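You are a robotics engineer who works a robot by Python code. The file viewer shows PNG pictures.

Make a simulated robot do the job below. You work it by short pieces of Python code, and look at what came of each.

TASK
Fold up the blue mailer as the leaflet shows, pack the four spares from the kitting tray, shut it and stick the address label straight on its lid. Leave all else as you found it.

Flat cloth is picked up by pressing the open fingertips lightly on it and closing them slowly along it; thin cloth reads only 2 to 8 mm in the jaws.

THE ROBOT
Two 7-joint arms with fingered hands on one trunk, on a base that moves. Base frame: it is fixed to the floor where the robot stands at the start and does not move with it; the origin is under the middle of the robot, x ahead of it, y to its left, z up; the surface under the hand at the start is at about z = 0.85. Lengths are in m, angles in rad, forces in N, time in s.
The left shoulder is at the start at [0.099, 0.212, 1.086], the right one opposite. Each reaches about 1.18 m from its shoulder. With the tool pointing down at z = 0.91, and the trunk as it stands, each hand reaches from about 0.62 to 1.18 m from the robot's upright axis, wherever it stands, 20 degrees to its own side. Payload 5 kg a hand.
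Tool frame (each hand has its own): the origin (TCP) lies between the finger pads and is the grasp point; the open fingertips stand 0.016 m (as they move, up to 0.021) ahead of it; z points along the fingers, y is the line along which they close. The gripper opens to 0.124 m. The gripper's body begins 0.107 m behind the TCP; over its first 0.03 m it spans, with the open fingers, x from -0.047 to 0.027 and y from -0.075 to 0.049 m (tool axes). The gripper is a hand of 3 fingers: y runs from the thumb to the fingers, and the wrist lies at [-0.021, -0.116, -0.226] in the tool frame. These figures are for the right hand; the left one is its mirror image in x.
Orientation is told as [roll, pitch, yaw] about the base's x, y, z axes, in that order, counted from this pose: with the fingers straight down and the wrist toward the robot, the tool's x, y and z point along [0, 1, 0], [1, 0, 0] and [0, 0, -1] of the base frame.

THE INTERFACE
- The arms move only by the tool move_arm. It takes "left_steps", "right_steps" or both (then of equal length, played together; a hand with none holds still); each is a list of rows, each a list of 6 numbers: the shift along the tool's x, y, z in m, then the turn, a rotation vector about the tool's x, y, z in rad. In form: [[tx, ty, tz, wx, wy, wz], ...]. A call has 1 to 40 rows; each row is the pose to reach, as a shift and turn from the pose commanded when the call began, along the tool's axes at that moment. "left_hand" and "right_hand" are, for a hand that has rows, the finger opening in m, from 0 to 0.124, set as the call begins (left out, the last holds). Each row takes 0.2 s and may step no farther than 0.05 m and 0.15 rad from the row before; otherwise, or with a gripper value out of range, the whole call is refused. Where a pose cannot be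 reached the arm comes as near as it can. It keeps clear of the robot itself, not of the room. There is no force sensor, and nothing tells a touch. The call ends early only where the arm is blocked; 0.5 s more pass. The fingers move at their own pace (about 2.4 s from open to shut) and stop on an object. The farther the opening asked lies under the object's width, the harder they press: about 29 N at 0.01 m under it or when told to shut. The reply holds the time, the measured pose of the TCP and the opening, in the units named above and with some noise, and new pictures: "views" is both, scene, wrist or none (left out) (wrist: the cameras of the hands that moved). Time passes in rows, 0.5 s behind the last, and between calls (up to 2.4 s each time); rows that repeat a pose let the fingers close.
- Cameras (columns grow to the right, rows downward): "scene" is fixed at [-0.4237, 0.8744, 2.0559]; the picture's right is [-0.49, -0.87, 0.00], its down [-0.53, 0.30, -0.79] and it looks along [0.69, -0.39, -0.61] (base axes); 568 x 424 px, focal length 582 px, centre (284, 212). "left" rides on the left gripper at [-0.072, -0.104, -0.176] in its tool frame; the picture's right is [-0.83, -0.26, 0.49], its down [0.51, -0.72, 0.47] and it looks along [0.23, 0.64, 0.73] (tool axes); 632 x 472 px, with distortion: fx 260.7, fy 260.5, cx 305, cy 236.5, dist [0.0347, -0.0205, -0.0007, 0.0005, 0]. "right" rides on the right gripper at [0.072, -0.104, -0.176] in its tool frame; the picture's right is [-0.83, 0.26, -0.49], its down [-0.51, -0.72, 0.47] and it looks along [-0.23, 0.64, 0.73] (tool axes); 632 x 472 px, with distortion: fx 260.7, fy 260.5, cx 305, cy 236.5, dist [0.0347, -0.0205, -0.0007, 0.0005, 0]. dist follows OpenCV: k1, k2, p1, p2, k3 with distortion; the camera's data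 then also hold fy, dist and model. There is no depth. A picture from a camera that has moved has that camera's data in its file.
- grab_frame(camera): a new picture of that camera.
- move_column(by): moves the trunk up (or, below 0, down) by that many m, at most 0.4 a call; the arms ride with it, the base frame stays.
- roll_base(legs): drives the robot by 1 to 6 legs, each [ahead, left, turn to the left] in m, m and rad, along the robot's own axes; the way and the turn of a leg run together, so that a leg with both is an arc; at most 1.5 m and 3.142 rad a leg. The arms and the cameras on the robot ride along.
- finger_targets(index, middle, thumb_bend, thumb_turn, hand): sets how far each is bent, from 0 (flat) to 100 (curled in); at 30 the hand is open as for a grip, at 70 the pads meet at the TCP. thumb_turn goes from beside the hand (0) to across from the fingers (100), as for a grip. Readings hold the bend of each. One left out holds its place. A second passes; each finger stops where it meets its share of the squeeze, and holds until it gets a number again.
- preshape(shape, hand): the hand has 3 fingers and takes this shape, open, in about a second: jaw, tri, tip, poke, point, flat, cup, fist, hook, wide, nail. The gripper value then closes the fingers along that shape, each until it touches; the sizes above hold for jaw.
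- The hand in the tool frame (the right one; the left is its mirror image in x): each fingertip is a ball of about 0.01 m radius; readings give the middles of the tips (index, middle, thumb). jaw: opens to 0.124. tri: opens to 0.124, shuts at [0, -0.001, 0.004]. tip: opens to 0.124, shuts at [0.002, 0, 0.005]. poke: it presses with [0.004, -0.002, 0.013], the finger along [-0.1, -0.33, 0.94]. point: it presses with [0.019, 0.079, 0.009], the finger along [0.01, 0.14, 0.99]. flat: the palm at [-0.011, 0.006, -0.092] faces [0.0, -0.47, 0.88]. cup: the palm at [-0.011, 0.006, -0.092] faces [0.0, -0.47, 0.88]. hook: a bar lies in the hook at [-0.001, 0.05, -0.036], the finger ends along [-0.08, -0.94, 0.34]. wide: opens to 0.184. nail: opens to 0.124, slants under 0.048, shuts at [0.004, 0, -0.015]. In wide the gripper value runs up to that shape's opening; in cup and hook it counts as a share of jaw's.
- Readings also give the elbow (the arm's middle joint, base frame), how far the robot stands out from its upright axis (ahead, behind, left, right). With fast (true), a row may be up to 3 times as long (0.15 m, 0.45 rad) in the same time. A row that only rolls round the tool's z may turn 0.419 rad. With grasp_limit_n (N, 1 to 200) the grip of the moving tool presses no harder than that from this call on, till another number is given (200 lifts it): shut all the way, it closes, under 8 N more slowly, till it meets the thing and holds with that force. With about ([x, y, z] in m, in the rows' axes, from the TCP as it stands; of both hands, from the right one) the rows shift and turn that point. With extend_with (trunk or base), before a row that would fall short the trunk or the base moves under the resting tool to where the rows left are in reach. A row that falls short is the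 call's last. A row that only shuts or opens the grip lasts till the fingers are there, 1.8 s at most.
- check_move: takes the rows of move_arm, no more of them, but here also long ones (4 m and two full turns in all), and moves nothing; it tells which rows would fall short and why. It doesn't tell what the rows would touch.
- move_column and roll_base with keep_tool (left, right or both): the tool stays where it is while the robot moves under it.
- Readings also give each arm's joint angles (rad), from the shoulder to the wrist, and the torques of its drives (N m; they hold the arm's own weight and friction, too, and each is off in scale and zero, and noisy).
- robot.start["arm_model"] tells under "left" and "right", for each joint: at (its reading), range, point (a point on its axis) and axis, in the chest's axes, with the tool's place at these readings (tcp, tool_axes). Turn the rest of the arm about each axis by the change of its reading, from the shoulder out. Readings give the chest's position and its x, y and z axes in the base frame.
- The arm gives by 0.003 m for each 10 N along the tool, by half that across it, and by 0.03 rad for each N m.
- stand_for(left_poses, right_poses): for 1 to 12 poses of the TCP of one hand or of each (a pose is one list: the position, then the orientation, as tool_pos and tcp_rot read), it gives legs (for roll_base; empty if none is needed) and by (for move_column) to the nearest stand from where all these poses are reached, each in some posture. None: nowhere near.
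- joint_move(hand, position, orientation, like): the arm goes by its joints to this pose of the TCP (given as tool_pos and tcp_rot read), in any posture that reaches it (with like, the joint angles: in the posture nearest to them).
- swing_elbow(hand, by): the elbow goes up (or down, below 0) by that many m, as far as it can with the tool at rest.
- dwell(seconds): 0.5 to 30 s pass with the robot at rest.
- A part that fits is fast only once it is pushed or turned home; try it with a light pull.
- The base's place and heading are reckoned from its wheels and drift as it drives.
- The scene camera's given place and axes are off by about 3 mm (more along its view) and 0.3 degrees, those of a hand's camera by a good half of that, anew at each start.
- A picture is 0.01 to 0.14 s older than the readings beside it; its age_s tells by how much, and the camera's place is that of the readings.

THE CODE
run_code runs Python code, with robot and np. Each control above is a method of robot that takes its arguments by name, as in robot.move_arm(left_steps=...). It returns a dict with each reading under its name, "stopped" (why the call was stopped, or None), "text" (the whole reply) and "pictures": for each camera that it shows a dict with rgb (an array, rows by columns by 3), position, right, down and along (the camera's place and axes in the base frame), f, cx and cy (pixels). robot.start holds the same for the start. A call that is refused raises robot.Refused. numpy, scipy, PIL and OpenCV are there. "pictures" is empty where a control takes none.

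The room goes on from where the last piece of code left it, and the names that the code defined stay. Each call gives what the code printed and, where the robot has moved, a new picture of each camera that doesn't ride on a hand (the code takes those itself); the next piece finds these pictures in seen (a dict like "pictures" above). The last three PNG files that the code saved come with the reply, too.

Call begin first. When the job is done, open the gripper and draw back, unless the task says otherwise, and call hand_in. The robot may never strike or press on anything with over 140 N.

Request:
begin()

```text
The code runs in /workdir/runs/start0.
t: 0.0
left_tool_pos: [0.5646, 0.6033, 1.053]
left_tcp_rot: [0.0, 0.0, 0.0]
left_opening: 0.1235
left_shape: jaw
left_bend: [30.0, 30.0, 30.0, 97.0]
left_fingertips: [[-0.0089, 0.0706, 0.0042], [0.0159, 0.0709, 0.0055], [-0.0007, -0.0719, 0.0023]]
left_joint angles: [0.635, 1.292, 0.703, 1.957, 1.381, -1.693, 0.201]
left_joint torques: [22.61, 33.73, 11.95, 2.59, -0.08, 0.94, -0.12]
left_elbow: [0.1259, 0.6797, 0.9777]
right_tool_pos: [0.667, 0.0205, 1.0679]
right_tcp_rot: [0.0, 0.0, -0.001]
right_opening: 0.1236
right_shape: jaw
right_bend: [30.0, 30.0, 30.0, 97.0]
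right_fingertips: [[0.0094, 0.0714, 0.0041], [-0.0163, 0.0724, 0.0056], [0.0003, -0.0714, 0.0016]]
right_joint angles: [2.133, 0.435, -1.007, 2.051, 1.052, -2.011, 1.311]
right_joint torques: [43.02, -0.38, 15.54, -1.95, -1.03, 0.66, -0.02]
right_elbow: [0.545, -0.3879, 1.0726]
trunk travel left (down, up): [-0.275, 0.288]
robot x, y, heading: [0.0029, -0.0031, 0.001]
stands out: [0.762, 0.297, 0.756, 0.474]
chest position: [0.0832, 0.0007, 1.098]
chest axes: [[0.8074, 0.0, -0.59], [0.0, 1.0, 0.0], [0.59, 0.0, 0.8074]]
at 0 s; pictures: scene
```

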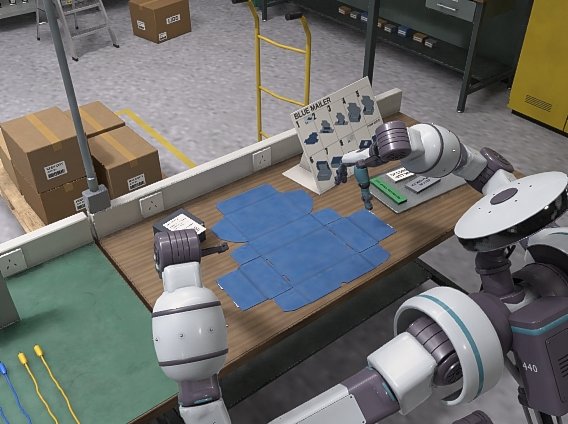

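```python
from PIL import Image
import cv2, json
print(robot.start.keys())
print(robot.start['arm_model'])
for c in ['scene','left','right']:
    r=robot.grab_frame(camera=c)
    p=r['pictures'][c]
    print({k:v for k,v in p.items() if k!='rgb'})
    im=Image.fromarray(p['rgb'])
    im=im.resize((im.width*2,im.height*2),Image.LANCZOS)
    im.save(c+'.png')
```

```text
dict_keys(['stopped', 'text', 't', 'left_tool_pos', 'left_tcp_rot', 'left_opening', 'left_shape', 'left_bend', 'left_fingertips', 'left_joint angles', 'left_joint torques', 'left_elbow', 'right_tool_pos', 'right_tcp_rot', 'right_opening', 'right_shape', 'right_bend', 'right_fingertips', 'right_joint angles', 'right_joint torques', 'right_elbow', 'trunk travel left (down, up)', 'robot x, y, heading', 'stands out', 'chest position', 'chest axes', 'pictures', 'arm_model'])
{'left': {'at': [0.636, 1.29224, 0.70337, 1.95704, 1.38003, -1.69349, 0.20036], 'range': [[-1.15192, 2.96706], [-0.40143, 2.56563], [-2.56563, 2.56563], [0.03491, 2.51327], [-2.86234, 2.86234], [-2.00713, 2.00713], [-3.00197, 3.00197]], 'point': [[0.02, 0.1279, 0.0], [0.02, 0.2117, 0.0], [0.0434, 0.3497, -0.0318], [0.1069, 0.6781, -0.0716], [0.1389, 0.6846, 0.0705], [0.1884, 0.6253, 0.3607], [0.241, 0.6253, 0.3447]], 'axis': [[0.0, -1.0, 0.0], [0.8044, 0.0, 0.5941], [-0.1634, -0.9614, 0.2213], [0.9559, -0.2098, -0.2057], [-0.1646, 0.1974, -0.9664], [-0.0576, -0.98, -0.1904], [-0.9571, 0.0, 0.2897]], 'slides': [False, False, False, False, False, False, False], 'tcp': [0.4149, 0.6039, 0.2469], 'tool_axes': [[0.0, 1.0, 0.0], [0.8074, 0.0001, 0.5901], [0.5901, 0.0, -0.8074]]}, 'right': {'at': [2.13349, 0.43529, -1.00705, 2.05024, 1.05261, -2.0101, 1.31022], 'range': [[-1.15192, 2.96706], [-0.40143, 2.56563], [-2.56563, 2.56563], [0.03491, 2.51327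], [-2.86234, 2.86234], [-2.00713, 2.00713], [-3.00197, 3.00197]], 'point': [[0.02, -0.128, 0.0], [0.02, -0.2117, 0.0], [0.1301, -0.2723, 0.0694], [0.3875, -0.386, 0.2544], [0.3643, -0.2631, 0.3295], [0.2624, -0.0005, 0.4336], [0.3151, -0.0005, 0.4176]], 'axis': [[0.0, -1.0, 0.0], [0.5334, 0.0, -0.8458], [0.7669, -0.4217, 0.4837], [-0.6415, -0.4845, 0.5947], [-0.3392, 0.8745, 0.3466], [0.28, -0.2579, 0.9247], [0.9571, -0.0002, -0.2899]], 'slides': [False, False, False, False, False, False, False], 'tcp': [0.4889, 0.0208, 0.3198], 'tool_axes': [[0.0002, 1.0, 0.0001], [0.8075, -0.0002, 0.5899], [0.5899, 0.0, -0.8075]]}}
{'position': array([-0.4237,  0.8744,  2.0559]), 'right': array([-0.4918, -0.8707,  0.    ]), 'down': array([-0.5306,  0.2997, -0.7929]), 'along': array([ 0.6904, -0.3899, -0.6093]), 'f': 582.5, 'cx': 284.0, 'cy': 212.0, 'age_s': 0.126}
{'position': array([0.46  , 0.53  , 1.2282]), 'right': array([-0.2634, -0.8291, -0.4931]), 'down': array([-0.7213,  0.5086, -0.47  ]), 'along': array([ 0.6406,  0.2319, -0.732 ]), 'f': 260.7, 'cx': 305.0, 'cy': 236.5, 'fy': 260.5, 'dist': array([ 0.0347, -0.0205, -0.0007,  0.0005,  0.    ]), 'model': 'radial', 'age_s': 0.038}
{'position': array([0.5611, 0.093 , 1.2452]), 'right': array([ 0.261 , -0.8307,  0.4918]), 'down': array([-0.7226, -0.5059, -0.4711]), 'along': array([ 0.6401, -0.2324, -0.7323]), 'f': 260.7, 'cx': 305.0, 'cy': 236.5, 'fy': 260.5, 'dist': array([ 0.0347, -0.0205, -0.0007,  0.0005,  0.    ]), 'model': 'radial', 'age_s': 0.035}
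at 0 s; pictures: scene.png, left.png, right.png
```

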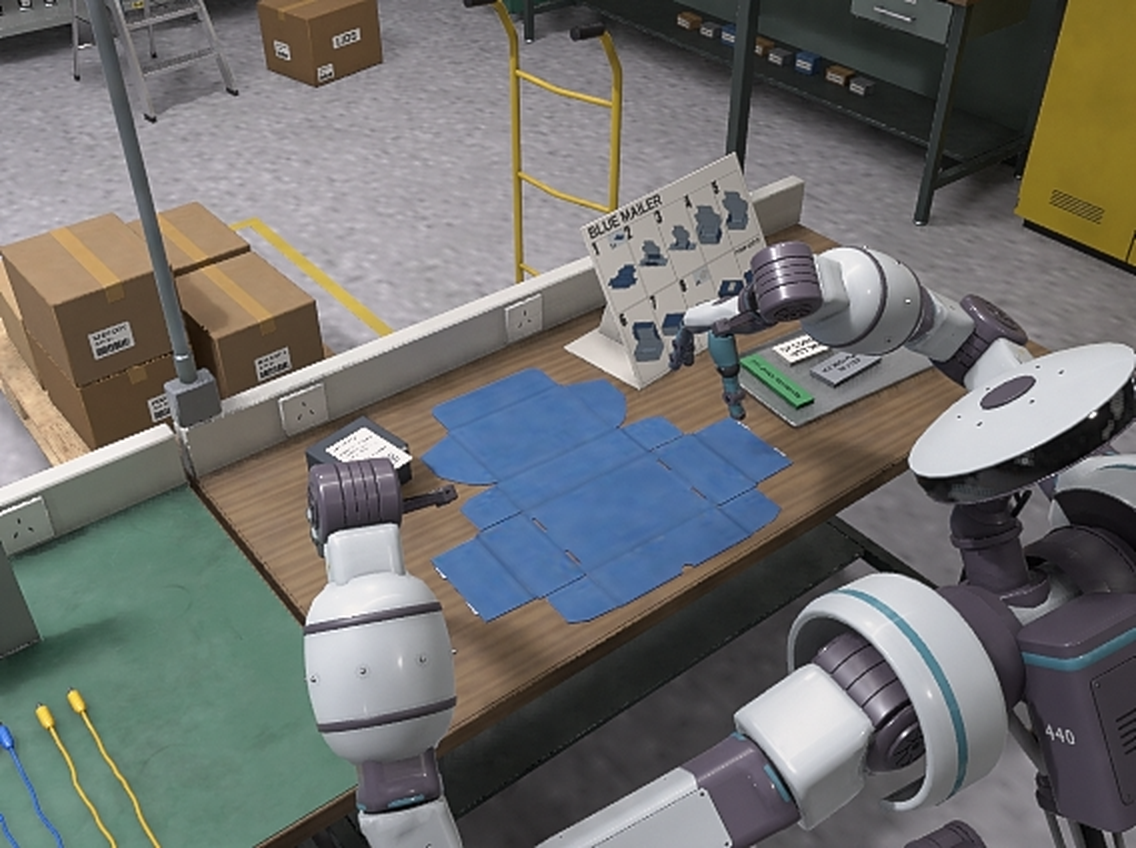

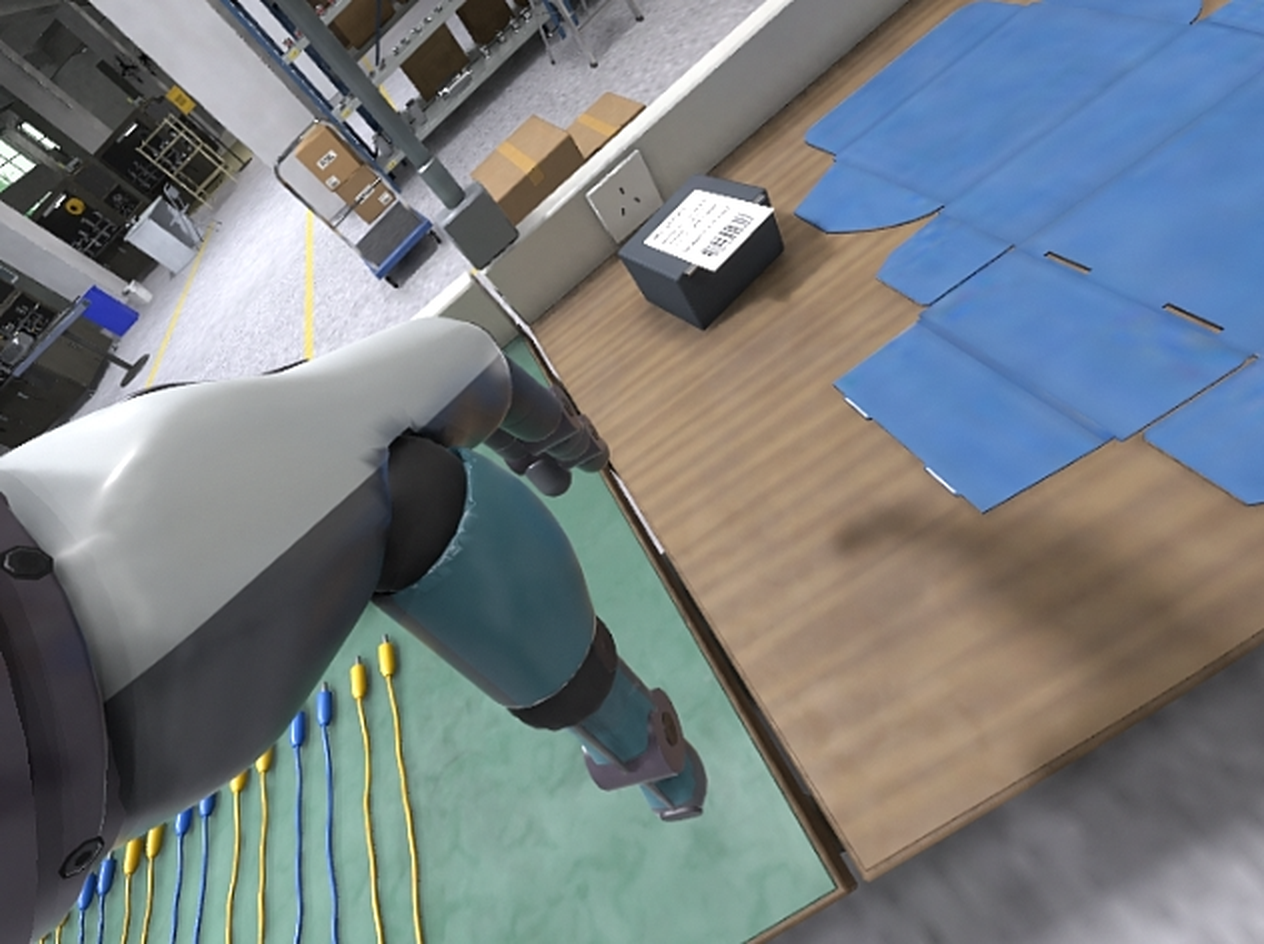

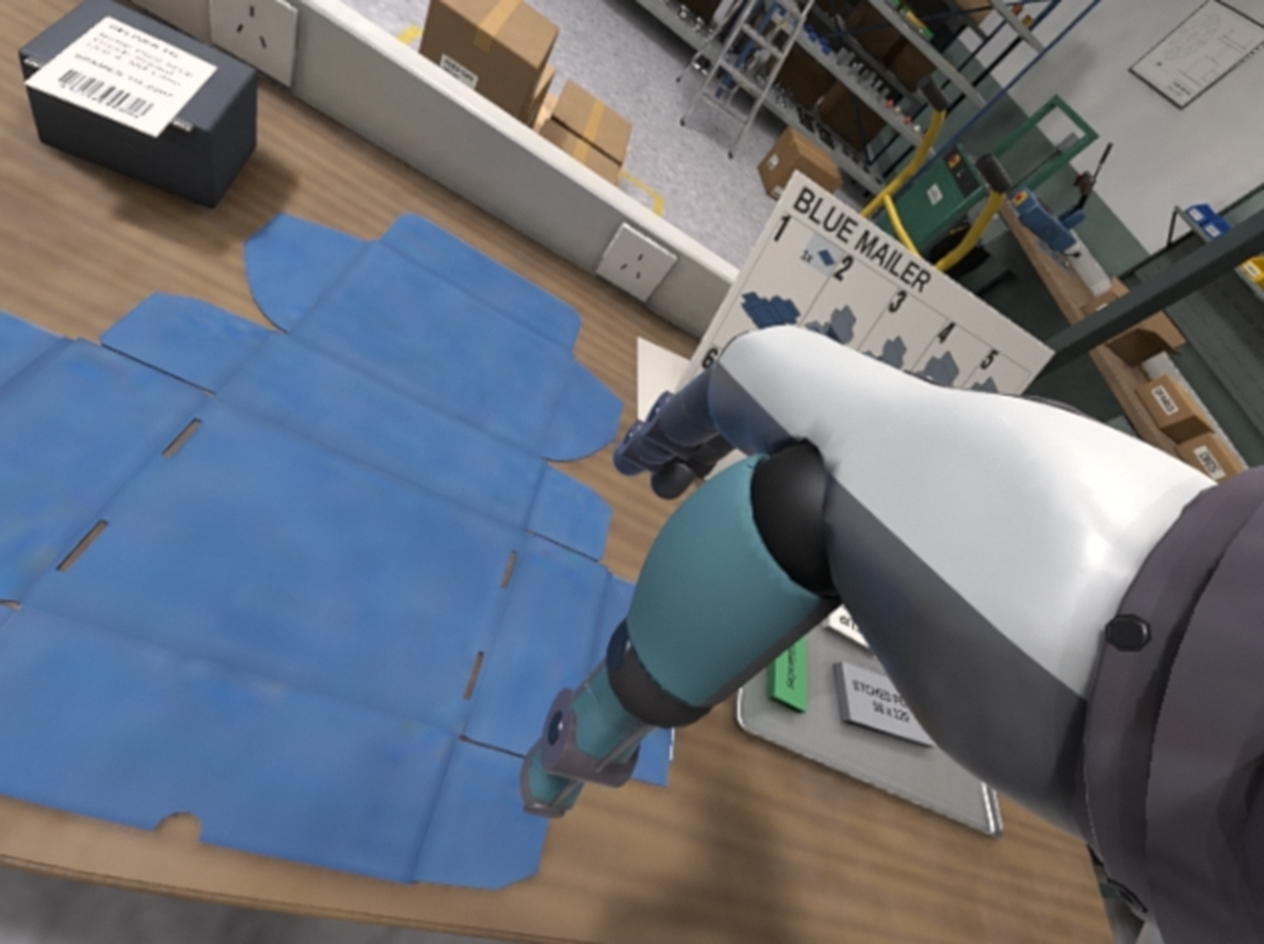

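```python
src = r'''
import numpy as np, cv2, time
from PIL import Image, ImageDraw
from scipy.spatial.transform import Rotation as Rot, Slerp
R0=np.array([[0,1,0],[1,0,0],[0,0,-1.]]).T
def rpy2R(r): return Rot.from_euler('xyz',r).as_matrix()@R0
def R2rpy(R): return Rot.from_matrix(R@R0.T).as_euler('xyz')
def Rax(ax,deg):
    a=np.array({'x':[1,0,0],'y':[0,1,0],'z':[0,0,1]}[ax] if isinstance(ax,str) else ax,float)
    return Rot.from_rotvec(a/np.linalg.norm(a)*np.radians(deg)).as_matrix()
def camK(p):
    K=np.array([[p['f'],0,p['cx']],[0,p.get('fy',p['f']),p['cy']],[0,0,1.]])
    d=np.array(p.get('dist',np.zeros(5)),float)
    Rc=np.array([p['right'],p['down'],p['along']],float)
    u,s,vt=np.linalg.svd(Rc); Rc=u@vt
    return K,d,Rc,np.array(p['position'],float)
def proj(p,P):
    K,d,Rc,c=camK(p); P=np.asarray(P,float); sh=P.shape
    Q=(P.reshape(-1,3)-c)@Rc.T
    z=Q[:,2].copy(); bad=z<1e-3; z[bad]=1e-3
    x=Q[:,0]/z; y=Q[:,1]/z; r2=x*x+y*y
    bad|=r2>3.0
    k=1+d[0]*r2+d[1]*r2*r2+d[4]*r2**3
    xd=x*k+2*d[2]*x*y+d[3]*(r2+2*x*x); yd=y*k+d[2]*(r2+2*y*y)+2*d[3]*x*y
    uv=np.stack([K[0,0]*xd+K[0,2],K[1,1]*yd+K[1,2]],1); uv[bad]=-1000
    return uv.reshape(sh[:-1]+(2,))
def ray(p,uv):
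    K,d,Rc,c=camK(p)
    n=cv2.undistortPoints(np.array(uv,float).reshape(1,1,2),K,d)[0,0]
    v=Rc.T@np.array([n[0],n[1],1.]); return c,v/np.linalg.norm(v)
def onz(p,uv,z):
    c,v=ray(p,uv); return c+v*(z-c[2])/v[2]
def tri(obs):
    A=np.zeros((3,3));b=np.zeros(3);rs=[]
    for p,uv in obs:
        c,v=ray(p,uv);M=np.eye(3)-np.outer(v,v);A+=M;b+=M@c;rs.append((c,M))
    X=np.linalg.solve(A,b); return X,[round(float(np.linalg.norm(M@(X-c))),4) for c,M in rs]
def ortho(p,z,xr,yr,res=0.001,grid=0.05):
    # up = +x, left = +y
    xs=np.arange(xr[1],xr[0],-res); ys=np.arange(yr[1],yr[0],-res)
    X,Y=np.meshgrid(xs,ys,indexing='ij')
    uv=proj(p,np.stack([X,Y,np.full_like(X,z)],-1)).astype(np.float32)
    im=cv2.remap(p['rgb'],uv[...,0],uv[...,1],cv2.INTER_CUBIC)
    im=np.ascontiguousarray(im)
    if grid:
        ov=im.copy()
        for x in np.arange(np.ceil(xr[0]/grid)*grid,xr[1],grid):
            r=int(round((xr[1]-x)/res)); cv2.line(ov,(0,r),(im.shape[1],r),(255,255,0),1); cv2.putText(im,'%.2f'%x,(2,r-2),0,0.4,(255,0,0),1);cv2.putText(ov,'%.2f'%x,(2,r-2),0,0.4,(255,0,0),1)
        for y in np.arange(np.ceil(yr[0]/grid)*grid,yr[1],grid):
            c=int(round((yr[1]-y)/res)); cv2.line(ov,(c,0),(c,im.shape[0]),(255,255,0),1); cv2.putText(im,'%.2f'%y,(c+2,12),0,0.4,(255,0,0),1);cv2.putText(ov,'%.2f'%y,(c+2,12),0,0.4,(255,0,0),1)
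        im=cv2.addWeighted(im,0.7,ov,0.3,0)
    return im
def save(a,name,s=1):
    im=Image.fromarray(a)
    if s!=1: im=im.resize((int(im.width*s),int(im.height*s)),Image.LANCZOS)
    im.save(name+'.png')
def crop(p,box,name,s=4):
    a=p['rgb'] if isinstance(p,dict) else p
    save(np.ascontiguousarray(a[box[1]:box[3],box[0]:box[2]]),name,s)
def grab(c):
    return robot.grab_frame(camera=c)['pictures'][c]
def virt(p,target,up=(0,0,1),f=700,size=(1000,800)):
    # re-render as pinhole looking at target with level horizon
    K,d,Rc,c=camK(p); a=np.array(target,float)-c; a/=np.linalg.norm(a)
    r=np.cross(a,np.array(up,float)); r/=np.linalg.norm(r); dn=np.cross(a,r)
    U,V=np.meshgrid(np.arange(size[0])-size[0]/2,np.arange(size[1])-size[1]/2)
    P=c+a+U[...,None]/f*r+V[...,None]/f*dn
    uv=proj(p,P).astype(np.float32)
    im=cv2.remap(p['rgb'],uv[...,0],uv[...,1],cv2.INTER_CUBIC)
    return dict(rgb=im,position=c,right=r,down=dn,along=a,f=f,cx=size[0]/2,cy=size[1]/2)
'''
open('h1.py','w').write(src); exec(src)
np.set_printoptions(precision=4,suppress=True,linewidth=160)
S0=grab('scene');L0=grab('left');Rr0=grab('right')
for n,p in [('s',S0),('l',L0),('r',Rr0)]:
    save(ortho(p,0.85,(0.35,1.15),(-0.5,0.7)),'o'+n)
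```

```text
at 0 s; pictures: os.png, ol.png, or.png
```

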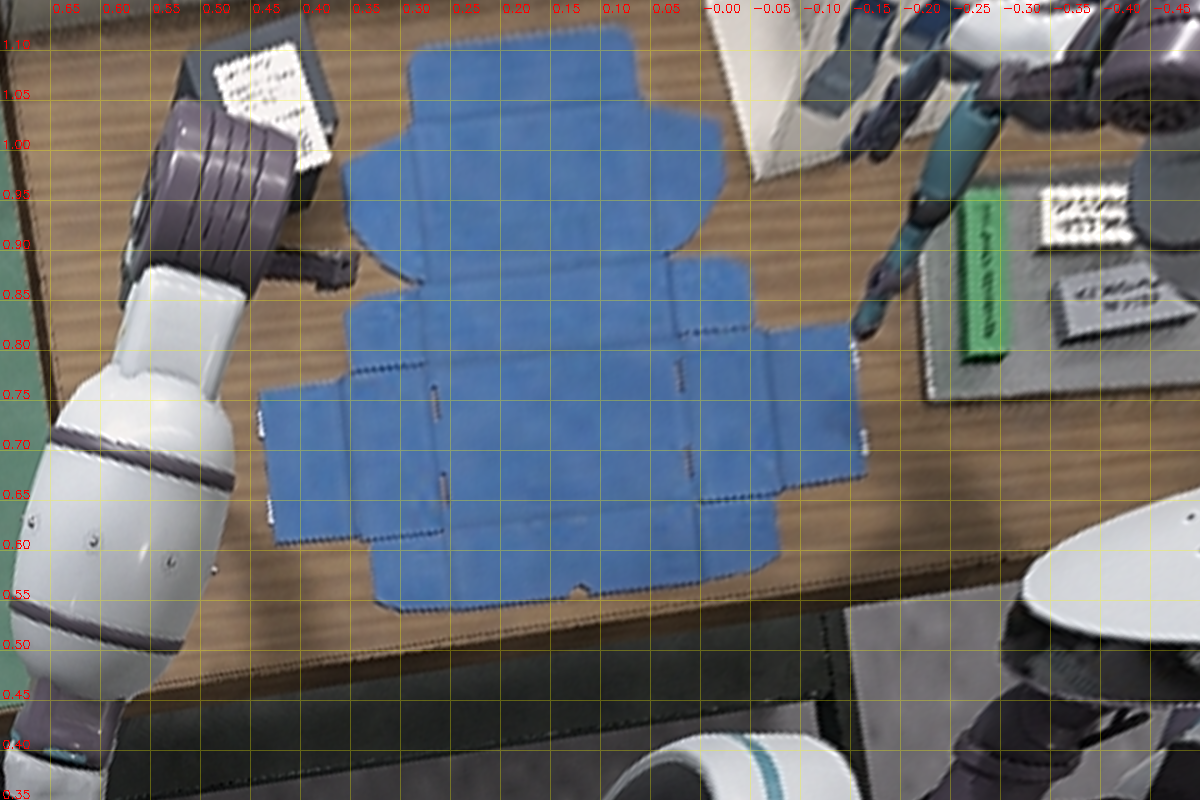

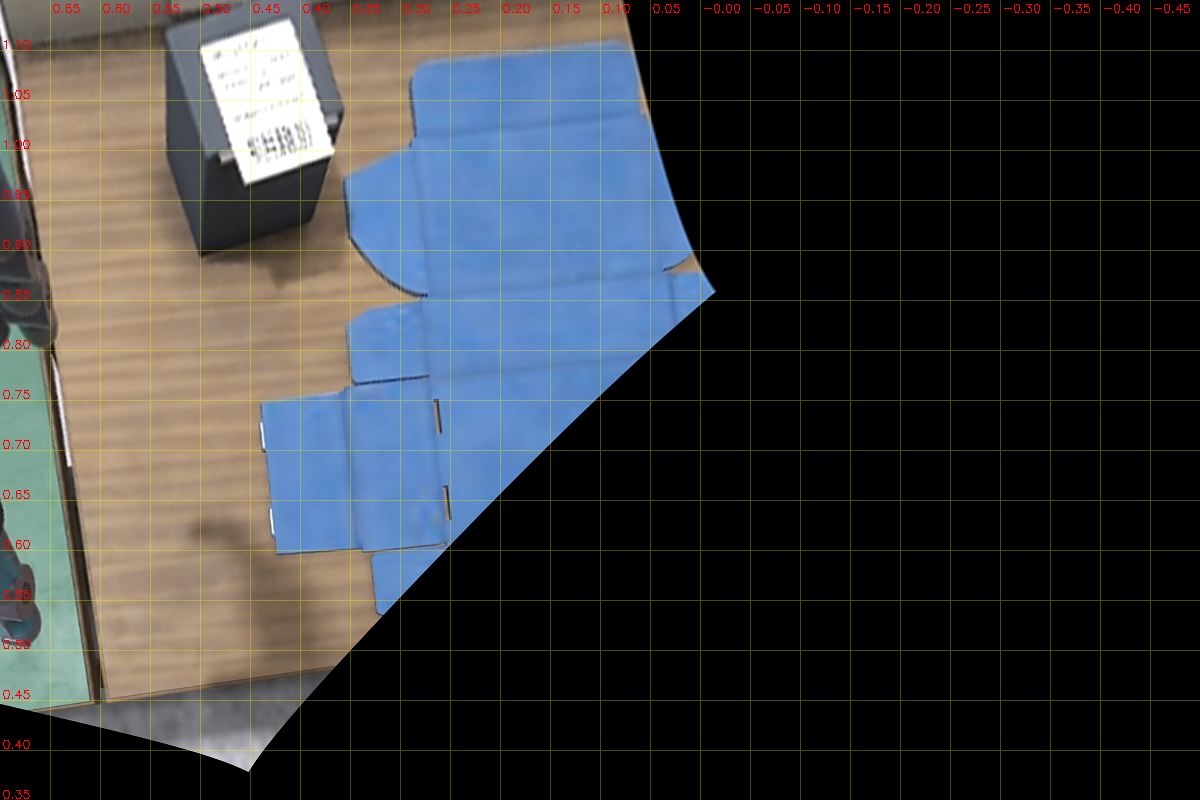

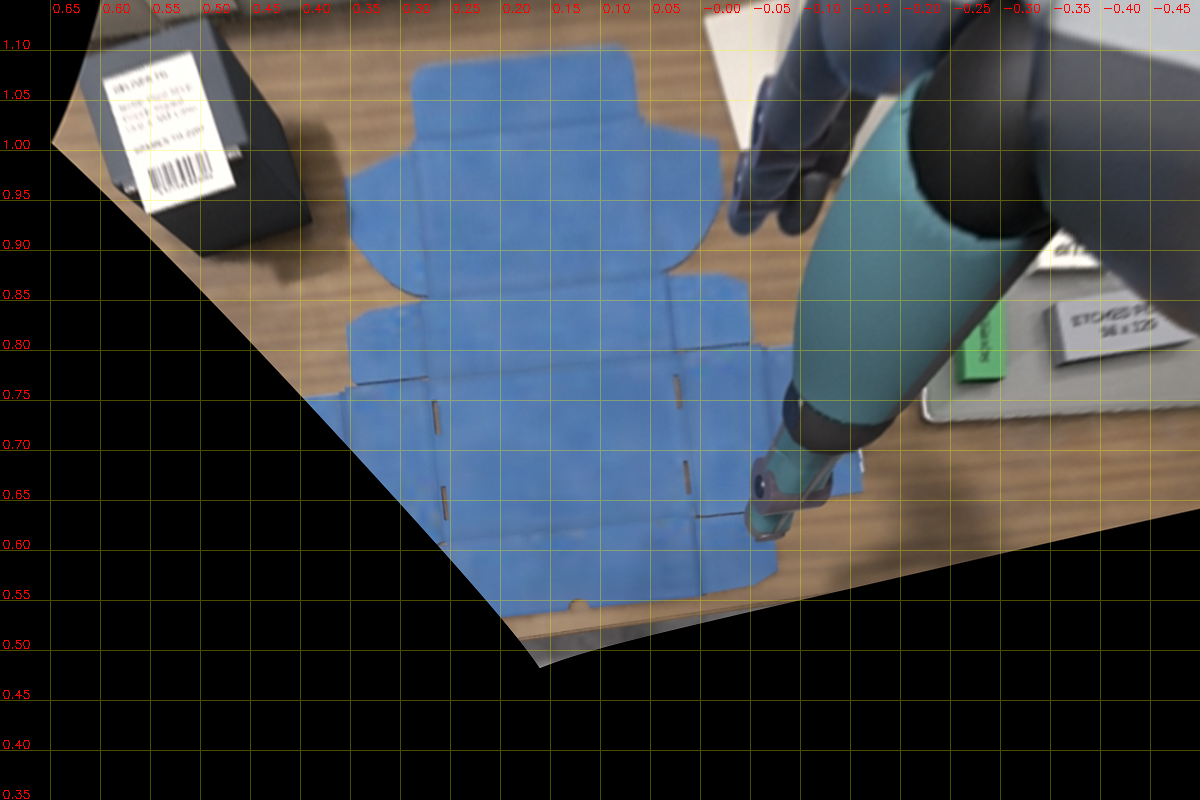

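```python
src = r'''
CMD={}
LAST={}
def upd(r):
    LAST.update({k:v for k,v in r.items() if k not in('pictures','text')})
    return r
def meas(h):
    return np.array(LAST[h+'_tool_pos'],float), rpy2R(LAST[h+'_tcp_rot'])
def sync(hs=('left','right')):
    for h in hs: CMD[h]=meas(h)
def interp(p0,Ra,p1,Rb,n):
    rv=Rot.from_matrix(Ra.T@Rb).as_rotvec()
    return [(p0+(p1-p0)*t, Ra@Rot.from_rotvec(rv*t).as_matrix()) for t in np.arange(1,n+1)/n]
def nsteps(p0,Ra,p1,Rb,dl,da):
    return max(1,int(np.ceil(max(np.linalg.norm(p1-p0)/dl,Rot.from_matrix(Ra.T@Rb).magnitude()/da)-1e-9)))
def rows_of(h,poses):
    p0,Ra=CMD[h]
    return [[float(v) for v in list(Ra.T@(p-p0))+list(Rot.from_matrix(Ra.T@R).as_rotvec())] for p,R in poses]
def dense(wl,wr,dl,da):
    out={'left':[],'right':[]}; W={'left':wl,'right':wr}
    hs=[h for h in W if W[h] is not None]
    cur={h:CMD[h] for h in hs}
    for i in range(len(W[hs[0]])):
        nx={h:(np.array(W[h][i][0],float),W[h][i][1] if W[h][i][1] is not None else cur[h][1]) for h in hs}
        n=max(nsteps(*cur[h],*nx[h],dl,da) for h in hs)
        for h in hs: out[h]+=interp(*cur[h],*nx[h],n)
        cur=nx
    return {h:out[h] for h in hs}
def show(hs=('left','right')):
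    for h in hs:
        p,R=meas(h); pc,Rc=CMD[h]
        print(h,'pos',p,'err',np.round((p-pc)*1000,1),'rot err',np.round(np.degrees(Rot.from_matrix(R@Rc.T).as_rotvec()),1),'open',LAST[h+'_opening'],'q',LAST[h+'_joint angles'])
def go(L=None,R=None,dl=0.035,da=0.12,lh=None,rh=None,quiet=False,**kw):
    if isinstance(L,tuple): L=[L]
    if isinstance(R,tuple): R=[R]
    D=dense(L,R,dl,da); hs=list(D); n=len(D[hs[0]]); i=0; r=None
    while i<n:
        a=dict(kw)
        for h in hs: a[h+'_steps']=rows_of(h,D[h][i:i+40])
        if i==0:
            if lh is not None: a['left_hand']=lh
            if rh is not None: a['right_hand']=rh
        r=upd(robot.move_arm(**a))
        for h in hs: CMD[h]=D[h][min(i+40,n)-1]
        if r['stopped']:
            print('STOPPED',r['stopped']); print(r['text'][:700]); show(hs); sync(hs); return r
        i+=40
    if not quiet: show(hs)
    return r
def chk(L=None,R=None):
    if isinstance(L,tuple): L=[L]
    if isinstance(R,tuple): R=[R]
    a={}
    if L: a['left_steps']=rows_of('left',[(np.array(p,float),r) for p,r in L])
    if R: a['right_steps']=rows_of('right',[(np.array(p,float),r) for p,r in R])
    r=robot.check_move(**a); print(r['text']); return r
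CAMT={'right':(np.array([0.072,-0.104,-0.176]),np.array([[-0.83,0.26,-0.49],[-0.51,-0.72,0.47],[-0.23,0.64,0.73]])),
      'left':(np.array([-0.072,-0.104,-0.176]),np.array([[-0.83,-0.26,0.49],[0.51,-0.72,0.47],[0.23,0.64,0.73]]))}
'''
open('h2.py','w').write(src); exec(src)
upd(robot.start); sync()
print(tri([(S0,(291,113)),(Rr0,(398,86))]))
print(tri([(S0,(368,77)),(Rr0,(527,175))]))
print(onz(S0,(320,193),0.85))
r=robot.grab_frame(camera='scene'); print(r.keys()); print(r['text'])
```

```text
(array([ 1.1254, -0.0259,  1.1044]), [0.0034, 0.0034])
(array([ 1.2268, -0.4295,  1.1088]), [0.0028, 0.0028])
[ 0.9761 -0.0629  0.85  ]
dict_keys(['stopped', 'text', 'taken', 'pictures'])
taken
at 0 s; pictures: none, as the robot has not moved
```

```python
Rd=rpy2R([0,0,0])
chk(R=[((0.75,-0.2,1.07),Rd),((0.92,-0.38,1.0),Rd)])
```

```text
every row is in reach
right fingertips at the last pose, as now bent (base frame): [[0.991, -0.37, 0.996], [0.992, -0.395, 0.995], [0.848, -0.38, 0.998]]
at 0 s; pictures: scene
```

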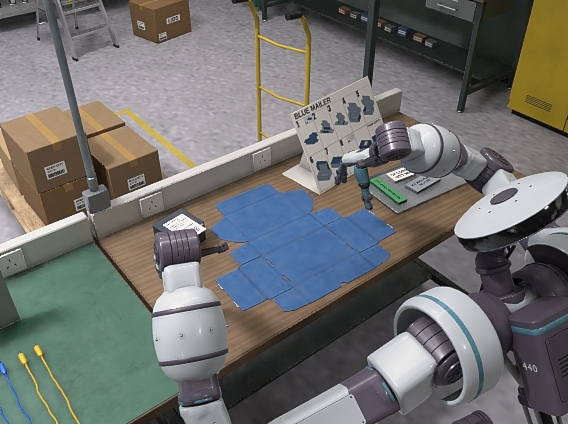

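```python
go(R=[((0.75,-0.2,1.07),Rd),((0.92,-0.40,0.98),Rd)],rh=0.02)
p=grab('right')
TL=np.array([1.1254,-0.0259,1.1044]);TR=np.array([1.2268,-0.4295,1.1088]);BL=np.array([0.9761,-0.0629,0.85])
def leaf(p,u0=-0.05,u1=1.05,v0=-0.05,v1=1.05,W=1400):
    H=int(W*(v1-v0)/(u1-u0)*0.297/0.42)
    U,V=np.meshgrid(np.linspace(u0,u1,W),np.linspace(v0,v1,H))
    uv=proj(p,TL+U[...,None]*(TR-TL)+V[...,None]*(BL-TL)).astype(np.float32)
    return cv2.remap(p['rgb'],uv[...,0],uv[...,1],cv2.INTER_LANCZOS4)
save(p['rgb'],'r',2); save(leaf(p),'leaf')
```

```text
right pos [ 0.9166 -0.4001  0.9814] err [-3.4 -0.1  1.4] rot err [ 0.1 -0.  -0.1] open 0.0205 q [2.103, 0.93, -1.147, 1.422, 1.176, -1.318, 0.45]
at 4 s; pictures: scene, r.png, leaf.png
```

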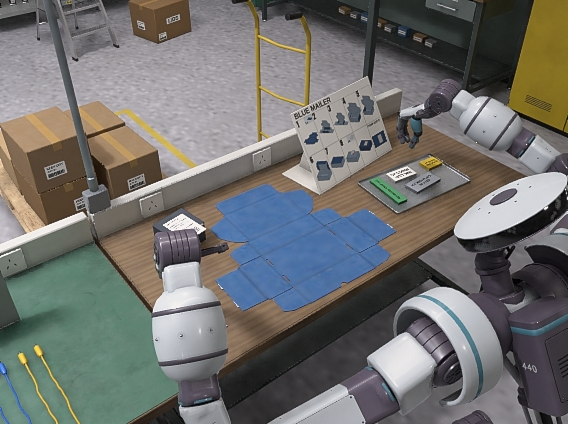

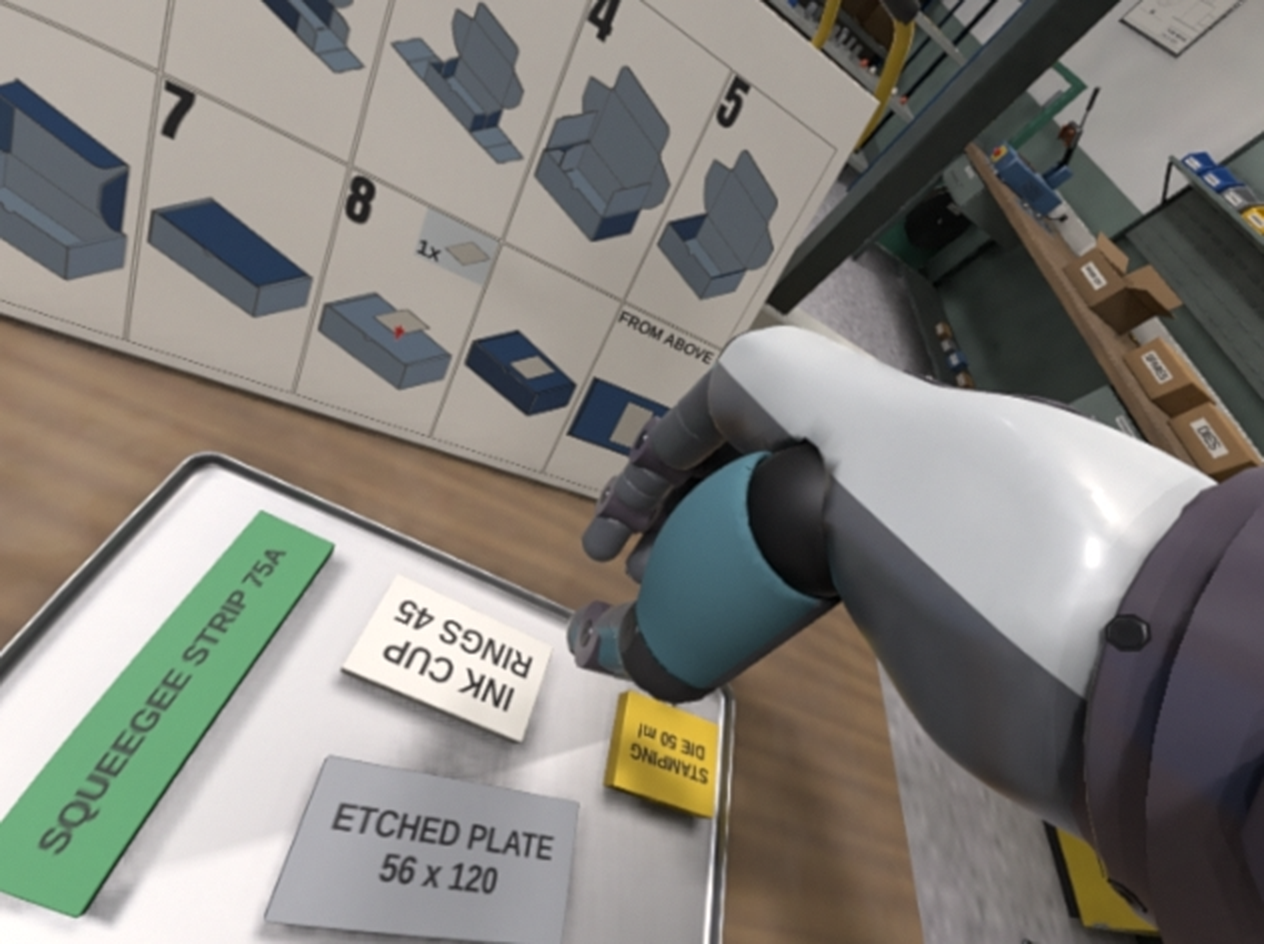

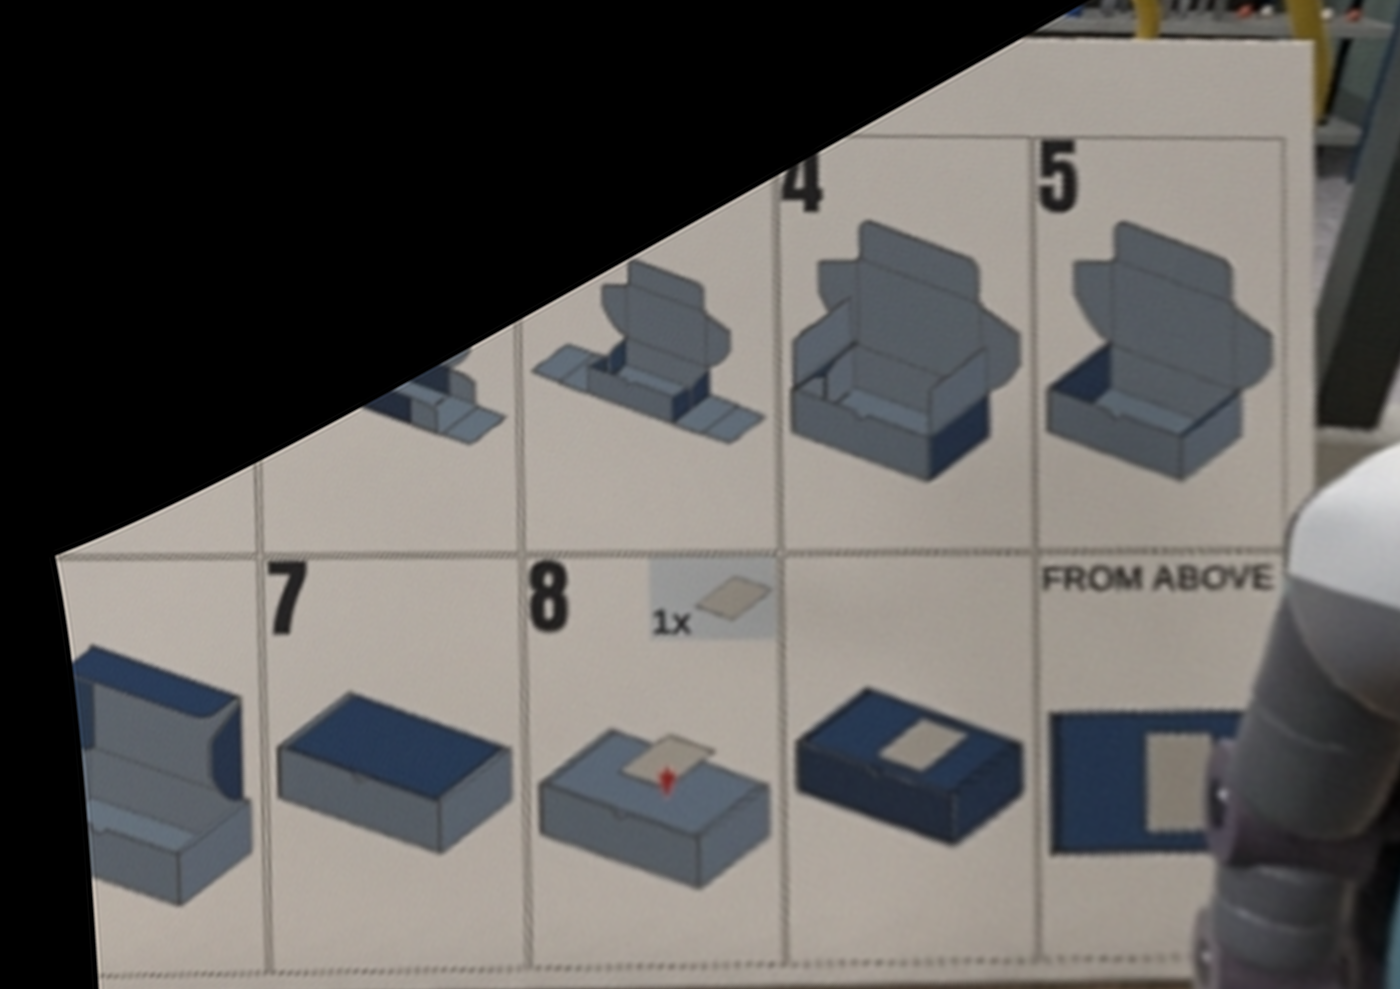

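```python
Ptray=[p]
go(R=((0.95,-0.52,0.96),Rd))
p=grab('right'); Ptray.append(p); save(leaf(p,0.4,1.05,0.3,1.05,1000),'leaf2')
go(R=[((0.9,-0.4,1.02),Rd),((0.87,-0.20,1.0),rpy2R([0,-0.2,0]))])
p=grab('right'); Ptray.append(p); save(leaf(p),'leaf'); save(p['rgb'],'r',2)
```

```text
right pos [ 0.9504 -0.5167  0.9599] err [ 0.4  3.3 -0.1] rot err [ 0.   0.  -0.1] open 0.0205 q [2.089, 0.934, -1.131, 1.15, 1.253, -1.223, 0.173]
right pos [ 0.8699 -0.199   0.9977] err [-0.1  1.  -2.3] rot err [-0.3  0.2 -0.2] open 0.0205 q [2.087, 0.834, -1.185, 1.817, 0.887, -1.372, 0.927]
at 8 s; pictures: scene, leaf2.png, leaf.png, r.png
```

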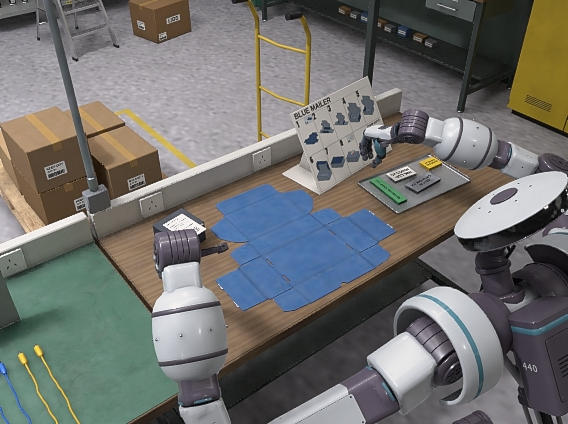

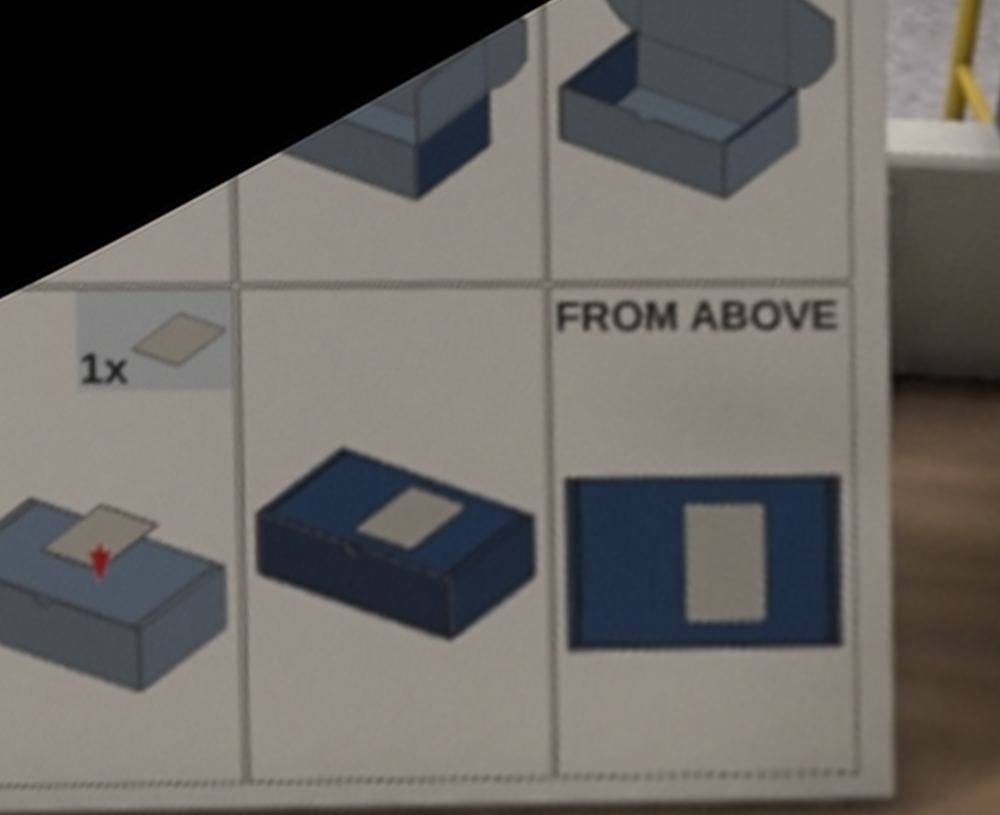

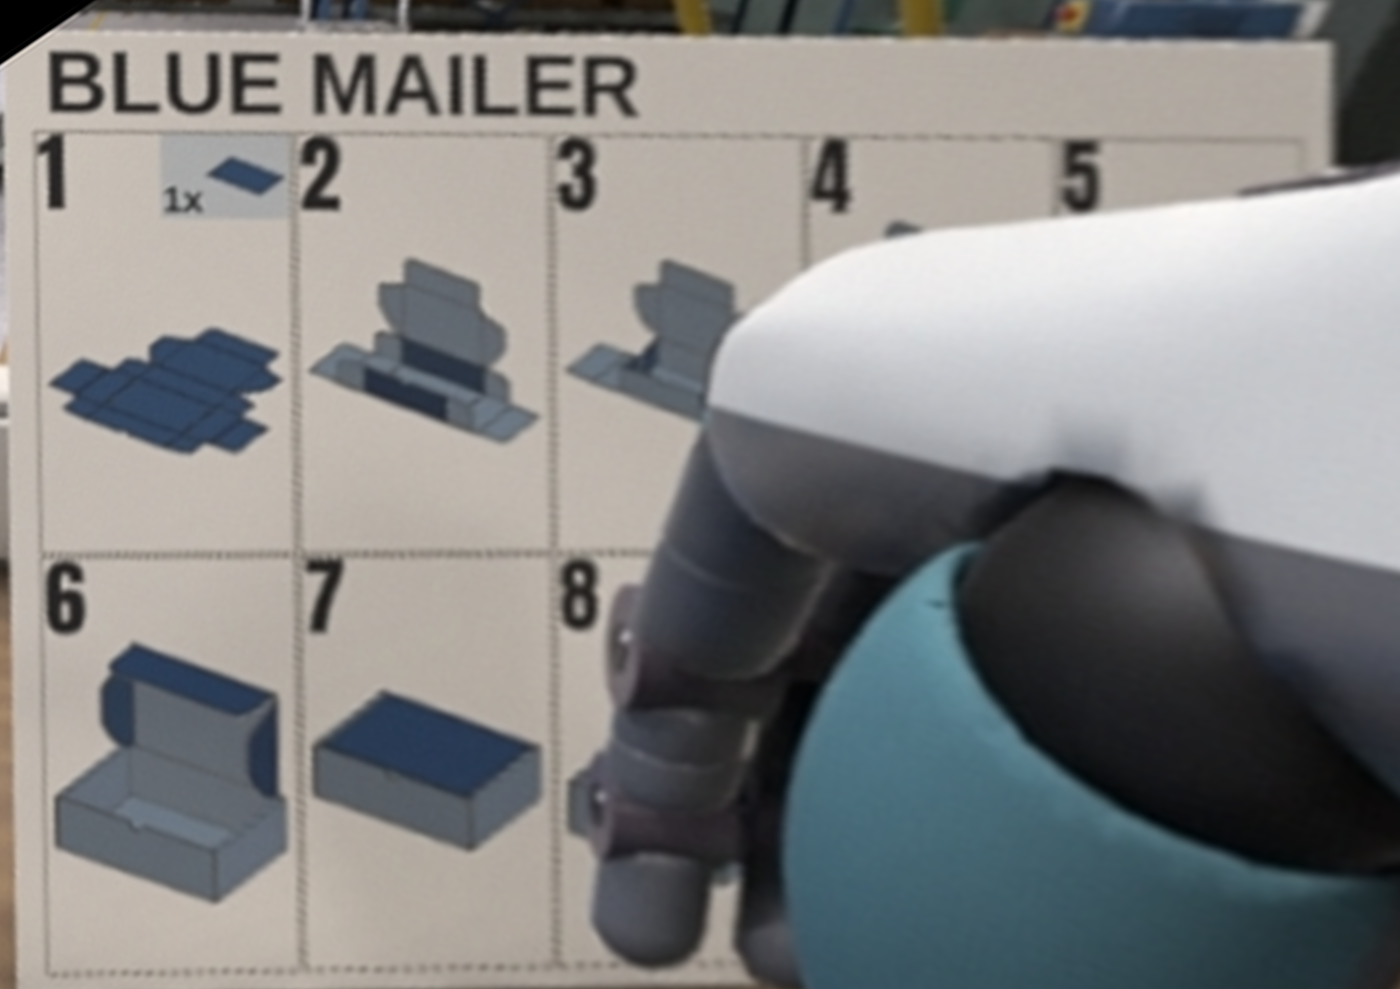

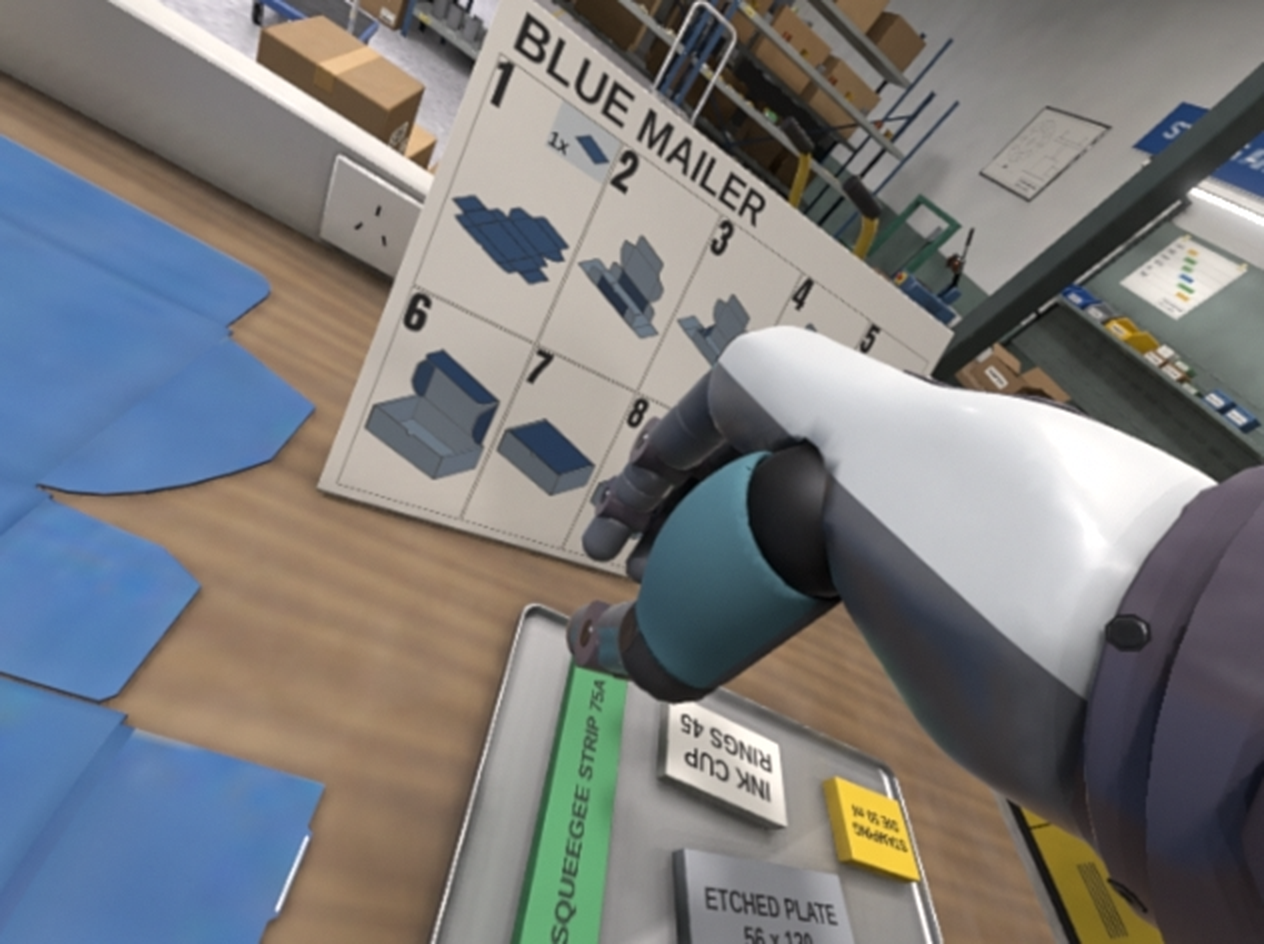

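```python
go(R=((0.80,-0.35,1.08),Rd))
chk(L=[((0.66,0.45,1.08),Rd),((0.80,0.33,1.05),rpy2R([0,-0.35,0]))])
go(L=[((0.66,0.45,1.08),Rd),((0.74,0.33,1.03),rpy2R([0,0.0,0]))],lh=0.02)
p=grab('left'); L1=p; save(p['rgb'],'l',2); save(ortho(p,0.852,(0.45,1.15),(-0.25,0.55),0.0007),'o')
```

```text
right pos [ 0.7999 -0.349   1.0791] err [-0.1  1.  -0.9] rot err [0.2 0.  0.2] open 0.0205 q [2.194, 1.038, -1.086, 1.751, 1.248, -1.531, 0.639]
every row is in reach
left fingertips at the last pose, as now bent (base frame): [[0.867, 0.322, 1.07], [0.867, 0.347, 1.069], [0.732, 0.331, 1.023]]
left pos [0.7369 0.3316 1.0302] err [-3.1  1.6  0.2] rot err [0. 0. 0.] open 0.0195 q [0.154, 2.176, 0.557, 1.977, 1.571, -0.895, 0.881]
at 12 s; pictures: scene, l.png, o.png
```

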